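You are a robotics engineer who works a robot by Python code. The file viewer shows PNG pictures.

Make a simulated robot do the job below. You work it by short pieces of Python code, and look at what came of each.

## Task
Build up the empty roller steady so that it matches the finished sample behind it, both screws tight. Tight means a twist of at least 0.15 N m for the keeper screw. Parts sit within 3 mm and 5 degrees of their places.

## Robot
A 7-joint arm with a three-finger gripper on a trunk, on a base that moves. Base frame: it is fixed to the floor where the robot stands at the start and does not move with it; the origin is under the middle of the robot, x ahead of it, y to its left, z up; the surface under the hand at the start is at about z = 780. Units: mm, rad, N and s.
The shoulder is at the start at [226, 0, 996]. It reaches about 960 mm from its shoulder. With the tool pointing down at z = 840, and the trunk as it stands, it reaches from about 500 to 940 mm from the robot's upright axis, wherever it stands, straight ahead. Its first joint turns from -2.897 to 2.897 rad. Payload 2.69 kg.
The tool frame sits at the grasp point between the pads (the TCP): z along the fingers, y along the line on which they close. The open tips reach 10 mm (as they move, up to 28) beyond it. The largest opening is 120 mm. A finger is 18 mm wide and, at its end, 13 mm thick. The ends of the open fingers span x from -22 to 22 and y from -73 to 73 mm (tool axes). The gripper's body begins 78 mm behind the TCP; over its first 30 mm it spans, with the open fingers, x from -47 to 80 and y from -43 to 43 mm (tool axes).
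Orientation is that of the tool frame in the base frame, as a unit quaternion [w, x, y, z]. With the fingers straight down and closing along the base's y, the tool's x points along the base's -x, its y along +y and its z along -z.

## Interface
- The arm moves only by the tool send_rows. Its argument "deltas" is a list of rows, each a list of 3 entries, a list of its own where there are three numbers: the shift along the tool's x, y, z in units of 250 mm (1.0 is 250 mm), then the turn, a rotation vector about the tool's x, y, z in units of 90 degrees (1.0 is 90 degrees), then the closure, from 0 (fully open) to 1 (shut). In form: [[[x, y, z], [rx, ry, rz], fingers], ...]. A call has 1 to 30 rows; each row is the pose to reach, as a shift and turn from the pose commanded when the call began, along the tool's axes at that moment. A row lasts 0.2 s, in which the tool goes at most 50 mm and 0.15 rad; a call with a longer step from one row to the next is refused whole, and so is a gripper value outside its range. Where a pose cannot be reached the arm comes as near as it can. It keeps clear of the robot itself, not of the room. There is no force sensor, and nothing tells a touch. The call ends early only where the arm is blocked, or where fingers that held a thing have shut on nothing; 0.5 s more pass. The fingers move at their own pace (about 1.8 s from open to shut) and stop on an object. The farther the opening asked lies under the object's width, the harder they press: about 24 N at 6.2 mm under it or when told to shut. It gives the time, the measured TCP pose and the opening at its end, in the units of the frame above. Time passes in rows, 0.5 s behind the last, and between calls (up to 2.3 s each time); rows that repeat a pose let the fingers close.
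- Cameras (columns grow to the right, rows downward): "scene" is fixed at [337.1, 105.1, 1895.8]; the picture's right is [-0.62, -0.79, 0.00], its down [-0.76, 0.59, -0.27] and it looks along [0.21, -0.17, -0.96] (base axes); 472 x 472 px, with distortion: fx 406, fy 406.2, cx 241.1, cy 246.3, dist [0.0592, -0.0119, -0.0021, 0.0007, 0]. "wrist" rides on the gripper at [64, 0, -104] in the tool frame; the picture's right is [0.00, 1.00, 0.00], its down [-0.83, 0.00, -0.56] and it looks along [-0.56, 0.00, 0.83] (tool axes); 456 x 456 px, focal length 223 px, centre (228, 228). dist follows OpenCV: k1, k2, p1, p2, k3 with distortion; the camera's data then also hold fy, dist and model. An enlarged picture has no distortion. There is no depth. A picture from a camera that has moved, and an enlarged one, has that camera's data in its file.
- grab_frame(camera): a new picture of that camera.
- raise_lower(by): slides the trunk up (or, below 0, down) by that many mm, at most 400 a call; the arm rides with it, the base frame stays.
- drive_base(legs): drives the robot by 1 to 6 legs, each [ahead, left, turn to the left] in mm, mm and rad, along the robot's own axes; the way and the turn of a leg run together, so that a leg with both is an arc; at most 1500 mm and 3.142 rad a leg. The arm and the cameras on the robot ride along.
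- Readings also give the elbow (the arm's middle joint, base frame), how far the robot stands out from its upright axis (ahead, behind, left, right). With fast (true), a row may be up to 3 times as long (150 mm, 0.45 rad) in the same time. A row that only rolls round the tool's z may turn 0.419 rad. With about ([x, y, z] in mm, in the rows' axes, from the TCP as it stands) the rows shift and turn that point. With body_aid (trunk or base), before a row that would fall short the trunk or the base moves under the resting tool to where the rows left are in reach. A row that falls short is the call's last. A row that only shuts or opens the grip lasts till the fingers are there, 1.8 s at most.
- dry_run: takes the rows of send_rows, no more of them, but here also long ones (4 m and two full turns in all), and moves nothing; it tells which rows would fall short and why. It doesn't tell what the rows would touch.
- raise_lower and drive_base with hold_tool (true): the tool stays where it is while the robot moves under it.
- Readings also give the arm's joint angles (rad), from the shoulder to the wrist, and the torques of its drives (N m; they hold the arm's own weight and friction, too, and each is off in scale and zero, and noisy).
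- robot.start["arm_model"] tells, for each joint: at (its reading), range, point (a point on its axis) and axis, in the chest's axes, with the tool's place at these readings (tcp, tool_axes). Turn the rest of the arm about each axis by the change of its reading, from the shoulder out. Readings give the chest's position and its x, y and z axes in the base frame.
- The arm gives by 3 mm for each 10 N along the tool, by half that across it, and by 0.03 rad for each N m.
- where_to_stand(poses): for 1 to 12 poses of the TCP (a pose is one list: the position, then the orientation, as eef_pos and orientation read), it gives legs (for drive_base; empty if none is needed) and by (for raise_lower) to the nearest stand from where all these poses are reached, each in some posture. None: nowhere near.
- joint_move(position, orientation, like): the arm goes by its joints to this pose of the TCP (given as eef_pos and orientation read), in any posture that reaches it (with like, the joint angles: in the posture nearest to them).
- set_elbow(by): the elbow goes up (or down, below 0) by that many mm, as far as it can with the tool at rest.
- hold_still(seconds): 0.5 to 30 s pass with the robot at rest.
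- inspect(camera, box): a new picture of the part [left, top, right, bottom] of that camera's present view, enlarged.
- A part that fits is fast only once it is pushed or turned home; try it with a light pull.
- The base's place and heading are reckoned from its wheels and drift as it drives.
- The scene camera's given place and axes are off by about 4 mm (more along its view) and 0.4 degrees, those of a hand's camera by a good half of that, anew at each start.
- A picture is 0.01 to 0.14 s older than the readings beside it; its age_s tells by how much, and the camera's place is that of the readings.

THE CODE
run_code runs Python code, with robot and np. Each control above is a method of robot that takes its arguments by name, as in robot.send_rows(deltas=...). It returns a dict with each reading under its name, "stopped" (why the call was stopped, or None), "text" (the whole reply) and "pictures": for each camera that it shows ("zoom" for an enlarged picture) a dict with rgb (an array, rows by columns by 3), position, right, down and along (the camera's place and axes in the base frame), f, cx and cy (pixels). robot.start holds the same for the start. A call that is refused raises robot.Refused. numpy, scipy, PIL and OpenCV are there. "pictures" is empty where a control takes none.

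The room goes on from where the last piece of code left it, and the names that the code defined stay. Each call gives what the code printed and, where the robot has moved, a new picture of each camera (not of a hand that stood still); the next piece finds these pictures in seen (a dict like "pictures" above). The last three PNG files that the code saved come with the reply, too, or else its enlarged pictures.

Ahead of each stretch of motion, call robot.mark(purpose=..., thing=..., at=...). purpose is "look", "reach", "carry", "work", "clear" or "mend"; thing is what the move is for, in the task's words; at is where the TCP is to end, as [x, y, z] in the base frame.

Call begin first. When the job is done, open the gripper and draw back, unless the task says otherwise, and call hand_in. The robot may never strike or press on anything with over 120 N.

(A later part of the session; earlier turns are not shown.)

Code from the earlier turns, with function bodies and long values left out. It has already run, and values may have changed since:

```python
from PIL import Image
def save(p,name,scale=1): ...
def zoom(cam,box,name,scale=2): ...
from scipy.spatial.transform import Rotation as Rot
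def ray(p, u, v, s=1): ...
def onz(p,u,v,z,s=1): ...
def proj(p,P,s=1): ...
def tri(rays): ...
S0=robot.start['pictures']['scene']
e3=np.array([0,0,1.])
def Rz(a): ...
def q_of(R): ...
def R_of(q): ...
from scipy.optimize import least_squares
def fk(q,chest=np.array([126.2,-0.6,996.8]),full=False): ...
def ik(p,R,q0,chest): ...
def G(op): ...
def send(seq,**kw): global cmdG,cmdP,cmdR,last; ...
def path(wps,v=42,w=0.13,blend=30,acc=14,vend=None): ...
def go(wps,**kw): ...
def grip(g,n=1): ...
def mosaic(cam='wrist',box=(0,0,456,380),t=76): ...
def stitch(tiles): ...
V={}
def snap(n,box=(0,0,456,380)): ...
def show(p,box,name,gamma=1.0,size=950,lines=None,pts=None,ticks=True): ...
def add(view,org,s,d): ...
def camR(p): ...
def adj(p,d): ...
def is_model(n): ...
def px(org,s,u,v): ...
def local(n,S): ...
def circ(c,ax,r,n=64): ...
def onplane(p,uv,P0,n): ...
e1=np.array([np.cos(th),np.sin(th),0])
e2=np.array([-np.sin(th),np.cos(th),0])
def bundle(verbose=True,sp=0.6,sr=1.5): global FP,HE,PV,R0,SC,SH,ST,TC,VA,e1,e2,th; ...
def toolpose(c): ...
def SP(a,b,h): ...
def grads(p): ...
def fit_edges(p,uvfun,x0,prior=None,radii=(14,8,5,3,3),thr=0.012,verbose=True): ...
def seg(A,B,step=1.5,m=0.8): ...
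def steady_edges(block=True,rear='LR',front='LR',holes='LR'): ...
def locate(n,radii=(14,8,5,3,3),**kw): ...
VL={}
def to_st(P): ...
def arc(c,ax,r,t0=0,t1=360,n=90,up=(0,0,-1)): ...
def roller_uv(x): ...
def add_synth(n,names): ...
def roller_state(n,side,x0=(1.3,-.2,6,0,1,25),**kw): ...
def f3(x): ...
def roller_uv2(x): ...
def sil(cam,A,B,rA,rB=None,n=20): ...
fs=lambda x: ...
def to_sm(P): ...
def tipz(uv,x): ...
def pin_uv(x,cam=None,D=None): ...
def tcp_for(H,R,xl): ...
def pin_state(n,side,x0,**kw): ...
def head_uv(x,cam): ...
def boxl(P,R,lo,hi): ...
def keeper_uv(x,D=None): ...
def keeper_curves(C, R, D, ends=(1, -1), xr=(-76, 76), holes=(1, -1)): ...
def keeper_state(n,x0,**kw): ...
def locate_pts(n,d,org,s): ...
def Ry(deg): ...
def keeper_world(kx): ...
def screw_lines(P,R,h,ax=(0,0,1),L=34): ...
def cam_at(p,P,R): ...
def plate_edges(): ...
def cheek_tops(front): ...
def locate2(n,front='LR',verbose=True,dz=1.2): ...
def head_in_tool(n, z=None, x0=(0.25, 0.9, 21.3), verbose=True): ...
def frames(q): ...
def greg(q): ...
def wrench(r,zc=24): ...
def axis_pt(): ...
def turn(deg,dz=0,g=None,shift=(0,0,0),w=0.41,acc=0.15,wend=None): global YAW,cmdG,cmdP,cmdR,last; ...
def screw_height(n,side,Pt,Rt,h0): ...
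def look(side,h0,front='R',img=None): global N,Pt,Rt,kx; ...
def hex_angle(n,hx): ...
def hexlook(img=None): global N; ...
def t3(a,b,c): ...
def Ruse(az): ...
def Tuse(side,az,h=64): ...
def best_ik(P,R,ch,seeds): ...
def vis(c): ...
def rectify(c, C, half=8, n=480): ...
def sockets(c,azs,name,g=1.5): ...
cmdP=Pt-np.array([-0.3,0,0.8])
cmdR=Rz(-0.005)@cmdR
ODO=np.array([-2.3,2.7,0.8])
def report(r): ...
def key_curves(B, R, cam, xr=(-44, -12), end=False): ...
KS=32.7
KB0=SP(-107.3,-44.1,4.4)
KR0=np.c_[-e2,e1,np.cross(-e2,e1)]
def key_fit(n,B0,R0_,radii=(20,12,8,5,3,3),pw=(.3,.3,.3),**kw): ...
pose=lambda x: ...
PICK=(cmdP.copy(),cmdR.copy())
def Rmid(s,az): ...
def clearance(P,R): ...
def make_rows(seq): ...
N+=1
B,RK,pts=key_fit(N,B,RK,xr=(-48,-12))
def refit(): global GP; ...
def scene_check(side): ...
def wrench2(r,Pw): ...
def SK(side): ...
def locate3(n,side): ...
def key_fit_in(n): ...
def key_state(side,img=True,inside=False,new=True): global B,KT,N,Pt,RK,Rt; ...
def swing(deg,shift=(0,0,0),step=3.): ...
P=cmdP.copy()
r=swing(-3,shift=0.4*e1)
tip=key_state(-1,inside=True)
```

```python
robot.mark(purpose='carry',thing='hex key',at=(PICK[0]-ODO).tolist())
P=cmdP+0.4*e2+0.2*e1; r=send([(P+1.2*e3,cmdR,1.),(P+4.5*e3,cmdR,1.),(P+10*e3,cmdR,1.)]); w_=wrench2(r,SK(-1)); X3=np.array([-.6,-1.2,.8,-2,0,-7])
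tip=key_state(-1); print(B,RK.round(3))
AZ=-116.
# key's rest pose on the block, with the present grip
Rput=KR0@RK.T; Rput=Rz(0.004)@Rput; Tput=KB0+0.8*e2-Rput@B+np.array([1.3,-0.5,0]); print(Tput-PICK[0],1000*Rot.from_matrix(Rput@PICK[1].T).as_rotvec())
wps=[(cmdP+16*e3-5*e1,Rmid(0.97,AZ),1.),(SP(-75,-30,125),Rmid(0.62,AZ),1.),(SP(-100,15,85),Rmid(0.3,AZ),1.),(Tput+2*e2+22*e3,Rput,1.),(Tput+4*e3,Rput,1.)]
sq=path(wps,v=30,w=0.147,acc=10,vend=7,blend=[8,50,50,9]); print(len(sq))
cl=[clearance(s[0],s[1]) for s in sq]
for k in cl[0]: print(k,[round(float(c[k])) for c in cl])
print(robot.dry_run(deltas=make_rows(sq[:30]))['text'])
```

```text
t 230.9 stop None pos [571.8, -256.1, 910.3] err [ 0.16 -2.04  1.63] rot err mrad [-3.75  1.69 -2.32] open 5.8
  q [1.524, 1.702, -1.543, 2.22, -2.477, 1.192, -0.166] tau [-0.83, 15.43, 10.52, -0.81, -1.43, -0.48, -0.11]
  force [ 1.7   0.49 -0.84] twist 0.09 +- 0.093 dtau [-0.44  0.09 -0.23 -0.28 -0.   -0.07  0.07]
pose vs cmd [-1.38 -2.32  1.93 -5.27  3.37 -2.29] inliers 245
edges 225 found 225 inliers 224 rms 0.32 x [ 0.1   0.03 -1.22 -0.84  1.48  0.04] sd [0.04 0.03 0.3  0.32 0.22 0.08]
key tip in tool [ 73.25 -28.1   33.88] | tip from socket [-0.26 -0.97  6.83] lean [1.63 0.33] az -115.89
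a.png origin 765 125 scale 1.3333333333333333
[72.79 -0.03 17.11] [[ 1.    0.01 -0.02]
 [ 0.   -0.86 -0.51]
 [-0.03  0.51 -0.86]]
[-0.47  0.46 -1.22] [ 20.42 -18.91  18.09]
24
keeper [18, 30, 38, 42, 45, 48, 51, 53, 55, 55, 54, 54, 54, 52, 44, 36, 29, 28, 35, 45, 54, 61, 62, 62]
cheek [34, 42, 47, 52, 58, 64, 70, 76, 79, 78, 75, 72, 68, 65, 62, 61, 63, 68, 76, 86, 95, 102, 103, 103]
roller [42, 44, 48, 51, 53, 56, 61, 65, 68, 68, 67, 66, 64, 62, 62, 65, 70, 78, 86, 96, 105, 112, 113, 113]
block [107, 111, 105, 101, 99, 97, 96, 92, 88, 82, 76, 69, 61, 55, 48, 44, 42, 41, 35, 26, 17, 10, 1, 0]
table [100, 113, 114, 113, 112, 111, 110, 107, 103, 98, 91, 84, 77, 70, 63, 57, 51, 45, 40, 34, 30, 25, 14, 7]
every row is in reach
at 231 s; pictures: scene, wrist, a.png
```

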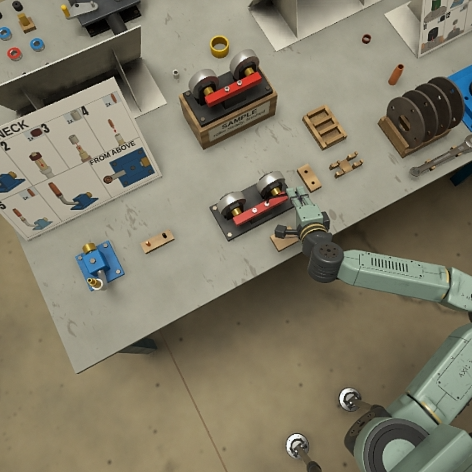

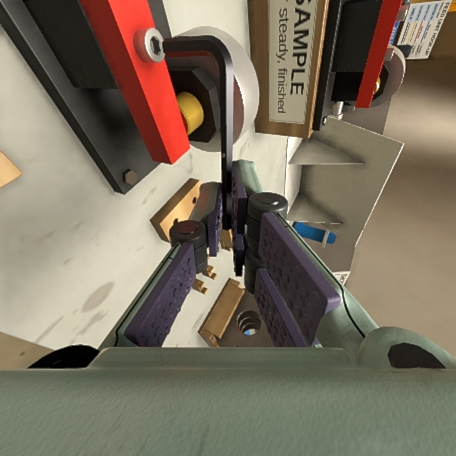

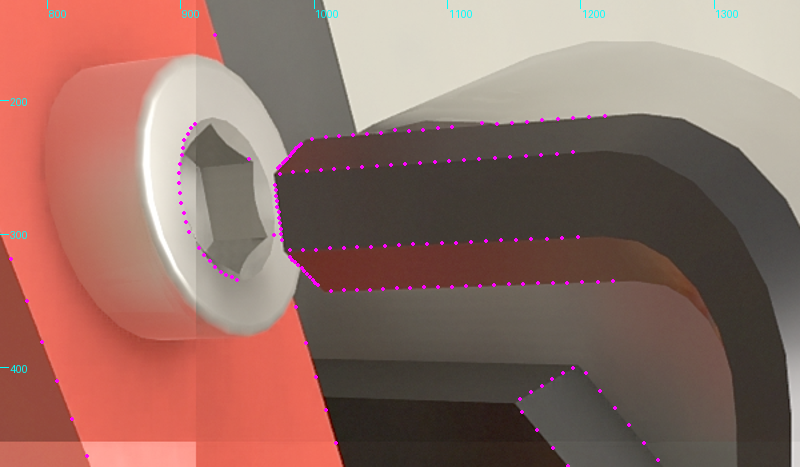

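```python
Tput=Tput+2.2*e2
wps[-2]=(Tput+2*e2+24*e3,Rput,1.); wps[-1]=(Tput+5*e3,Rput,1.)
r=send(path(wps,v=30,w=0.147,acc=10,vend=7,blend=[8,50,50,9]))
N+=1; snap(N); p=V[N]; pose=lambda x:(p['cmdP']+x[:3],Rot.from_rotvec(x[3:6]/1000).as_matrix()@p['cmdR'])
cb=[SP(-117.66,4.8,.72),SP(-67.63,4.8,1.19),SP(-67.6,-60,1.2),SP(-117.7,-60,.75)]
B,RK,pts=key_fit(N,B,RK,radii=(8,5,3,3),xr=(-48,-12))
Pt,Rt=pose(np.array([-1.5,.5,-.3,-3.6,-6,-3.6]))
show(cam_at(p,Pt,Rt),(600,0,2000,1400),'a.png',0.6,size=1000,lines=[cb+cb[:1]],pts=pts)
print('key bend',to_st(Pt+Rt@B),'tip',to_st(Pt+Rt@(B+RK@[0,KS,0])),'edge',to_st(Pt+Rt@(B+RK@[-46,0,0])))
```

```text
t 236.0 stop None pos [511.1, -130.2, 819.7] err [-0.51 -1.34 -0.18] rot err mrad [-6.69  5.89  1.89] open 5.8
  q [1.344, 1.169, -1.281, 2.265, -2.145, 1.691, 2.416] tau [-0.27, 14.54, 9.17, 2.39, -0.56, -0.79, -0.23]
edges 225 found 225 inliers 224 rms 0.26 x [0.03 0.08 0.32 0.67 0.01 0.1 ] sd [0.03 0.02 0.29 0.3  0.17 0.07]
a.png origin 600 0 scale 0.7142857142857143
key bend [-107.56  -41.23    9.04] tip [-74.86 -41.25   9.47] edge [-107.53    4.77    8.95]
at 236 s; pictures: scene, wrist, a.png
```

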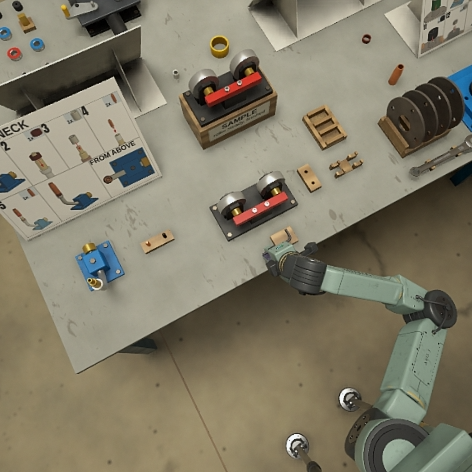

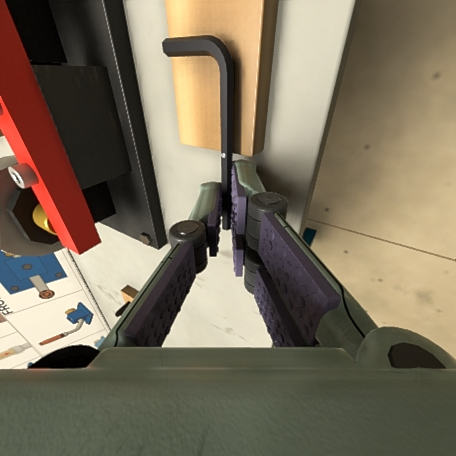

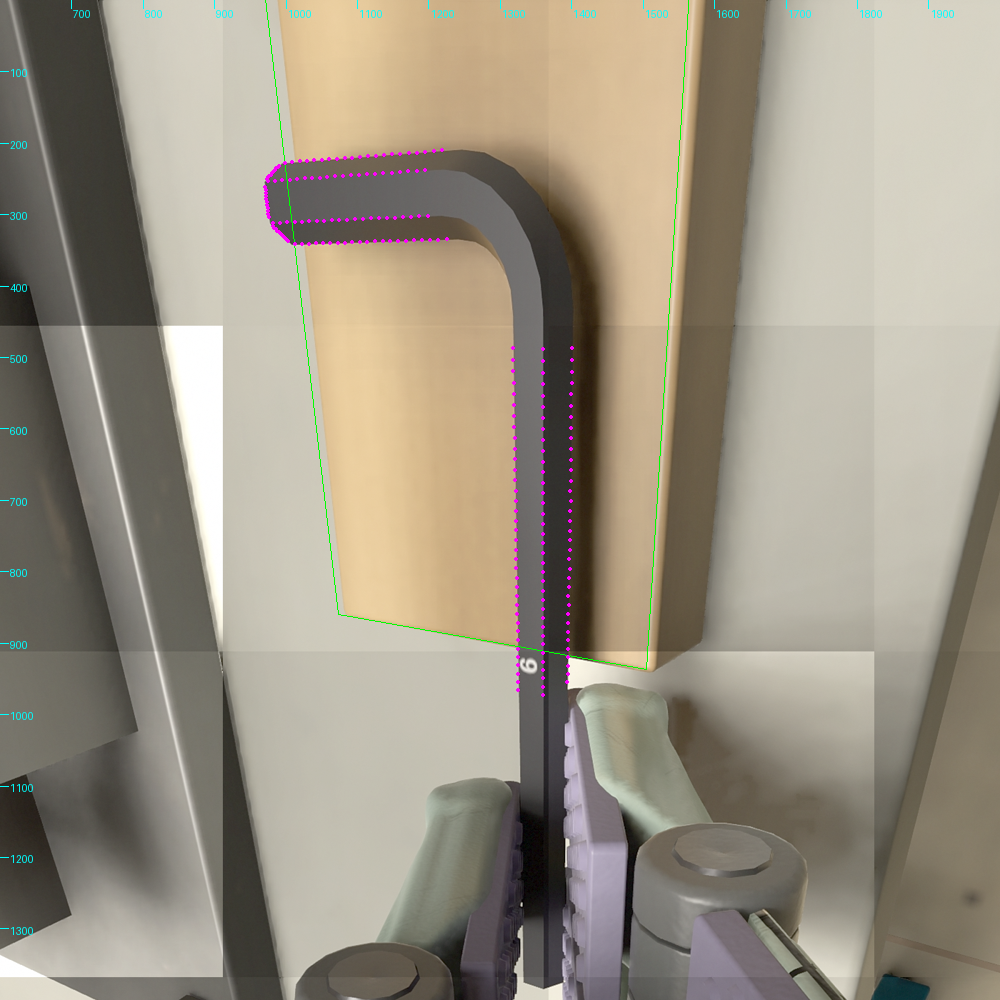

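```python
U=np.array([px((600,0),1000/1400,*uv) for uv in((658,672),(345,617),(702,641))]); X=np.array([cb[0],cb[1],SP(-117.7,4.8,-14.2)])
s_=least_squares(lambda x:np.r_[(proj(cam_at(p,*pose(np.r_[x,-3.6,-3,-3.6])),X)-U).ravel()/2,x/2],np.zeros(3)); print(s_.x,np.abs(s_.fun).max())
Pt,Rt=pose(np.r_[s_.x,-3.6,-3,-3.6]); hb=to_st(Pt+Rt@B); print(hb)
dz=float(np.clip(hb[2]-4.2,4.3,5.8))
P=cmdP.copy(); r=send([(P-0.65*dz*e3,cmdR,1.),(P-dz*e3,cmdR,1.)]); print(dz,wrench(r))
N+=1; snap(N,(76,0,304,228)); show(V[N],(800,0,1800,1200),'a.png',0.6,size=700)
```

```text
[-0.45  0.12  0.11] 1.5667760304392004
[-106.51  -41.44    9.46]
t 236.7 stop None pos [510.9, -130.6, 816.4] err [-0.71 -1.74  1.77] rot err mrad [-6.69  5.89  1.89] open 5.8
  q [1.349, 1.162, -1.293, 2.267, -2.157, 1.686, 2.414] tau [0.04, 14.04, 8.39, 2.72, -0.52, -0.77, -0.19]
5.255193602209874 [-0.01 -0.08 -1.36  0.01]
a.png origin 800 0 scale 0.5833333333333334
at 237 s; pictures: scene, wrist, a.png
```

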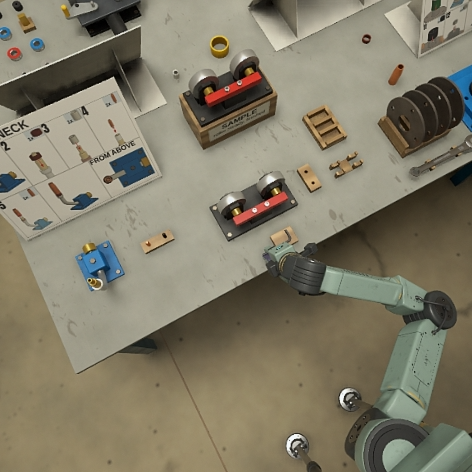

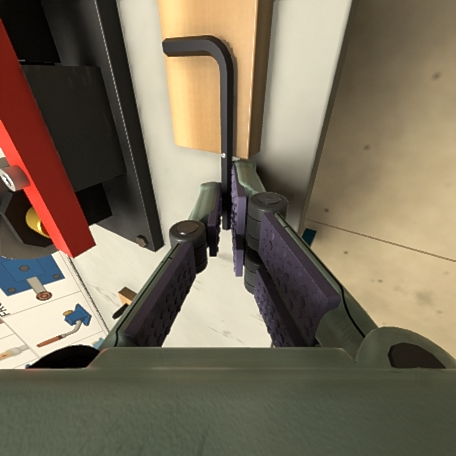

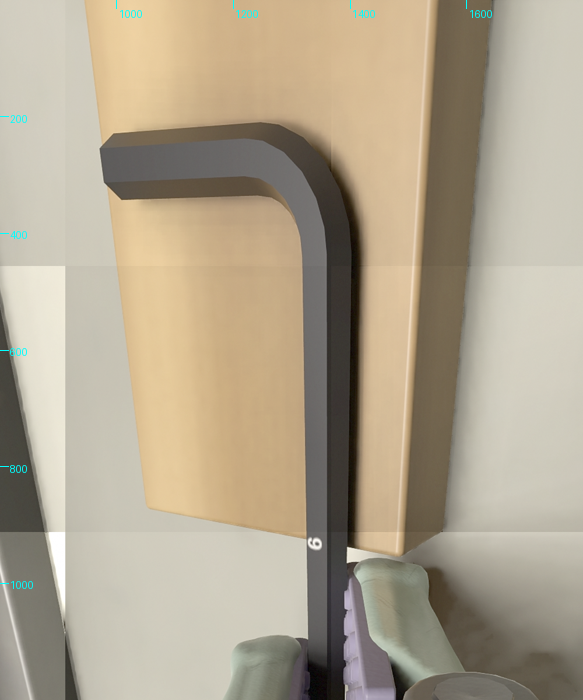

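```python
Tend=SP(-165,40,165)
robot.mark(purpose='clear',thing='hex key',at=(Tend-ODO).tolist())
r=grip(G(13))
wps=[(cmdP-32*cmdR[:,2],cmdR,G(13)),(Tend,cmdR,0.)]
sq=path(wps,v=20,acc=8,blend=10); print(len(sq),robot.dry_run(deltas=make_rows(sq))['text'])
r=send(sq)
N+=1; snap(N); Pt,Rt,kx,pts=locate2(N,'LR',dz=0.3)
for s in(1,-1):
    x,_=fit_edges(V[N],lambda x:head_uv(SP(x[0],s*SH['cb']+x[1],SH['hh']-0.2),VL[N])[1:],[21.3,0],radii=(8,5,3))
sockets(VL[N],(-101,-110),'c.png')
zf=zoom('scene',[205,160,310,265],'a.png',2)
sF=robot.grab_frame(camera='scene')['pictures']['scene']
Image.fromarray(np.hstack([np.asarray(S0['rgb']),np.asarray(sF['rgb'])]).astype(np.uint8)).resize((1416,708),Image.LANCZOS).save('b.png')
```

```text
t 237.3 stop None pos [511.7, -129.8, 815.1] err [ 0.09 -0.94  0.47] rot err mrad [-3.99 -1.45 -4.57] open 12.7
  q [1.353, 1.157, -1.297, 2.272, -2.164, 1.682, 2.417] tau [-0.84, 15.0, 8.86, 2.41, -0.46, -0.7, -0.23]
10 every row is in reach
t 239.7 stop None pos [464.5, -111.8, 959.4] err [-0.39 -0.13  0.27] rot err mrad [-2.31  2.52 -4.23] open 119.9
  q [1.347, 1.531, -1.028, 2.306, -1.707, 1.726, 2.604] tau [-0.88, 14.9, 8.75, -1.72, -0.56, -0.53, -0.23]
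edges 544 found 400 inliers 345 rms 0.43 x [-0.15  0.61  1.82  2.4   6.   -0.17  0.66  1.64  0.03] sd [0.25 0.47 0.43 1.24 2.08 1.73 0.07 0.09 0.08]
tool [-165.25   40.58  166.82] minus cmd [-0.15  0.61  1.82] rot vs cmd mrad [ 2.4   6.   -0.17] keeper [0.66 1.64 0.03]
edges 70 found 53 inliers 53 rms 0.23 x [21.32 -0.14] sd [0.08 0.04]
edges 70 found 53 inliers 53 rms 0.33 x [21.2   0.13] sd [0.06 0.03]
at 240 s; pictures: scene, wrist, c.png, a.png, b.png
```

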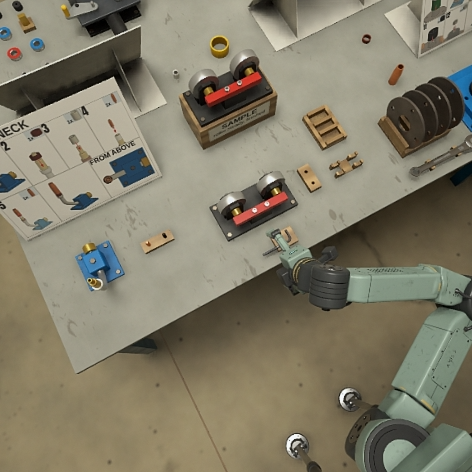

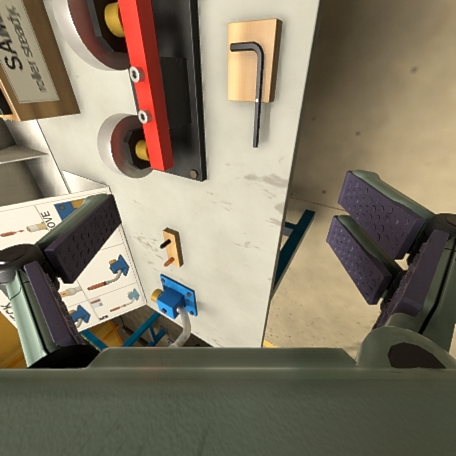

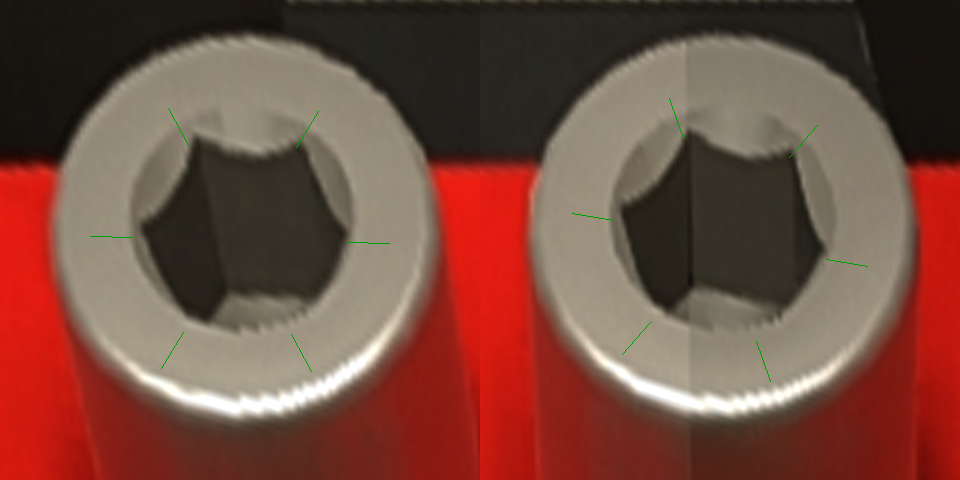

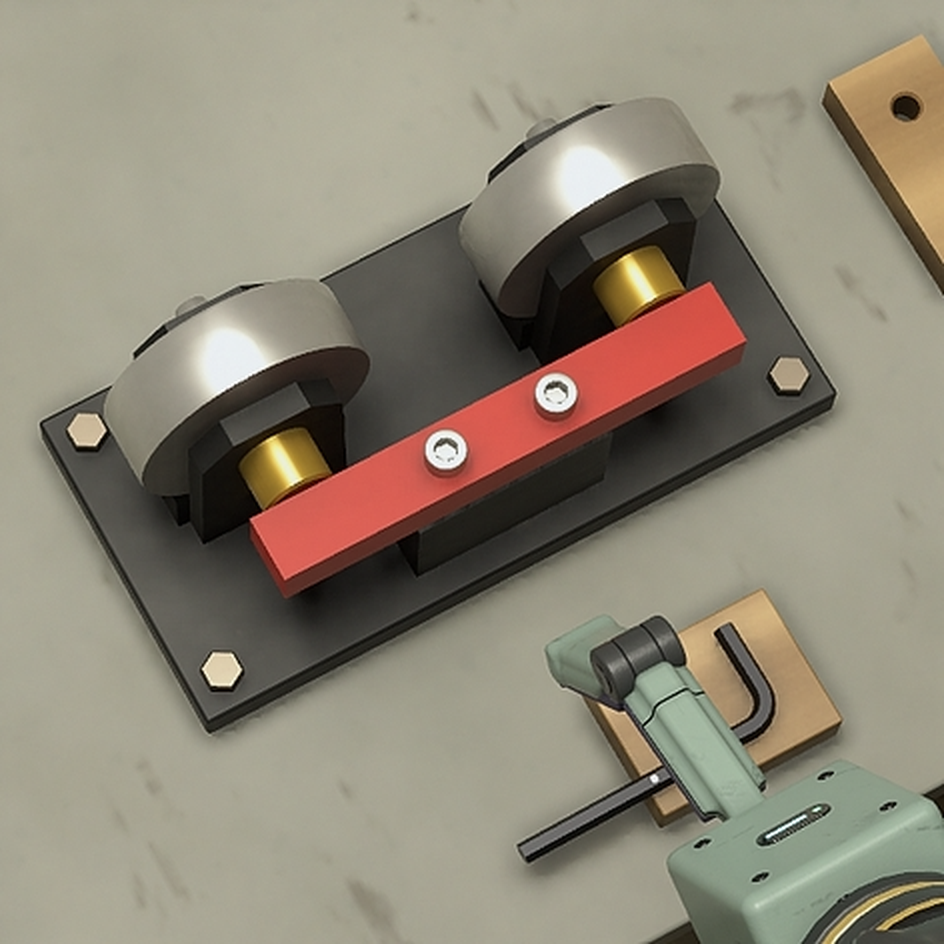

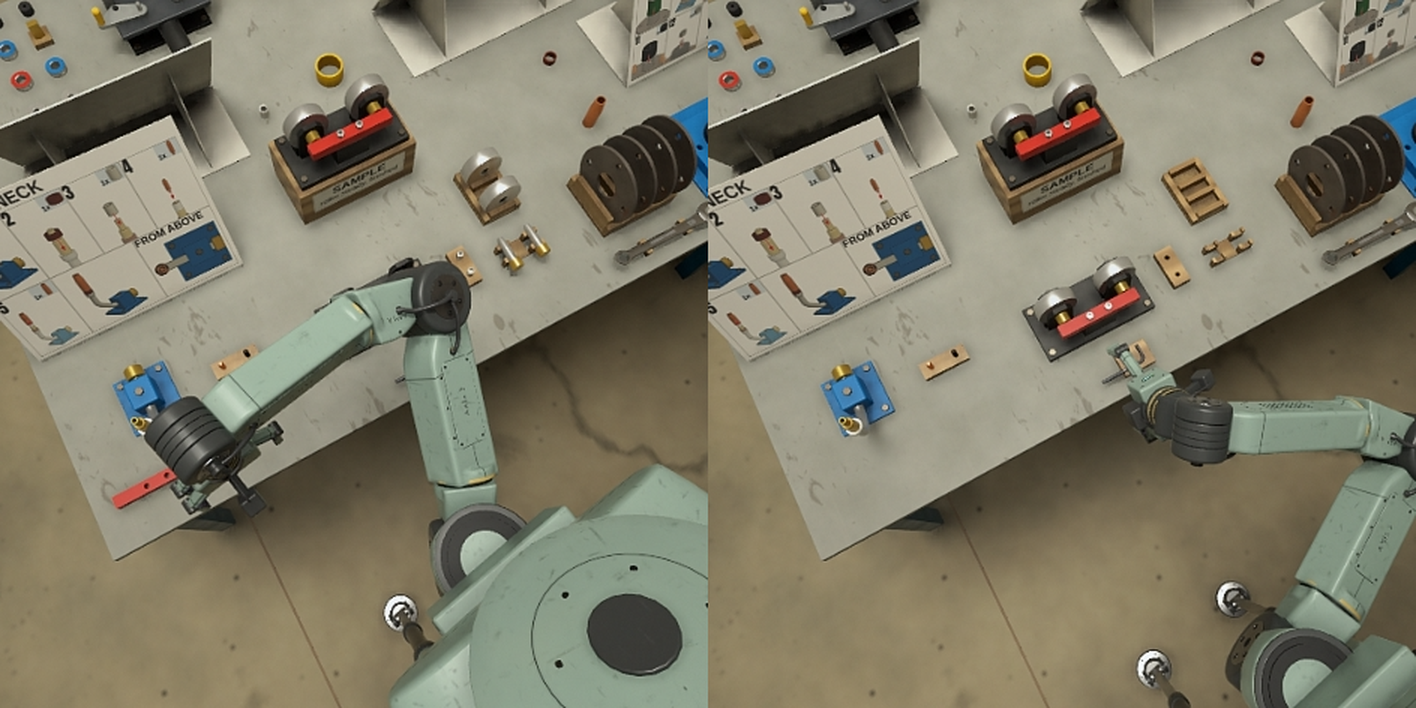

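Request:
hand_in()

```text
Handed in.
```

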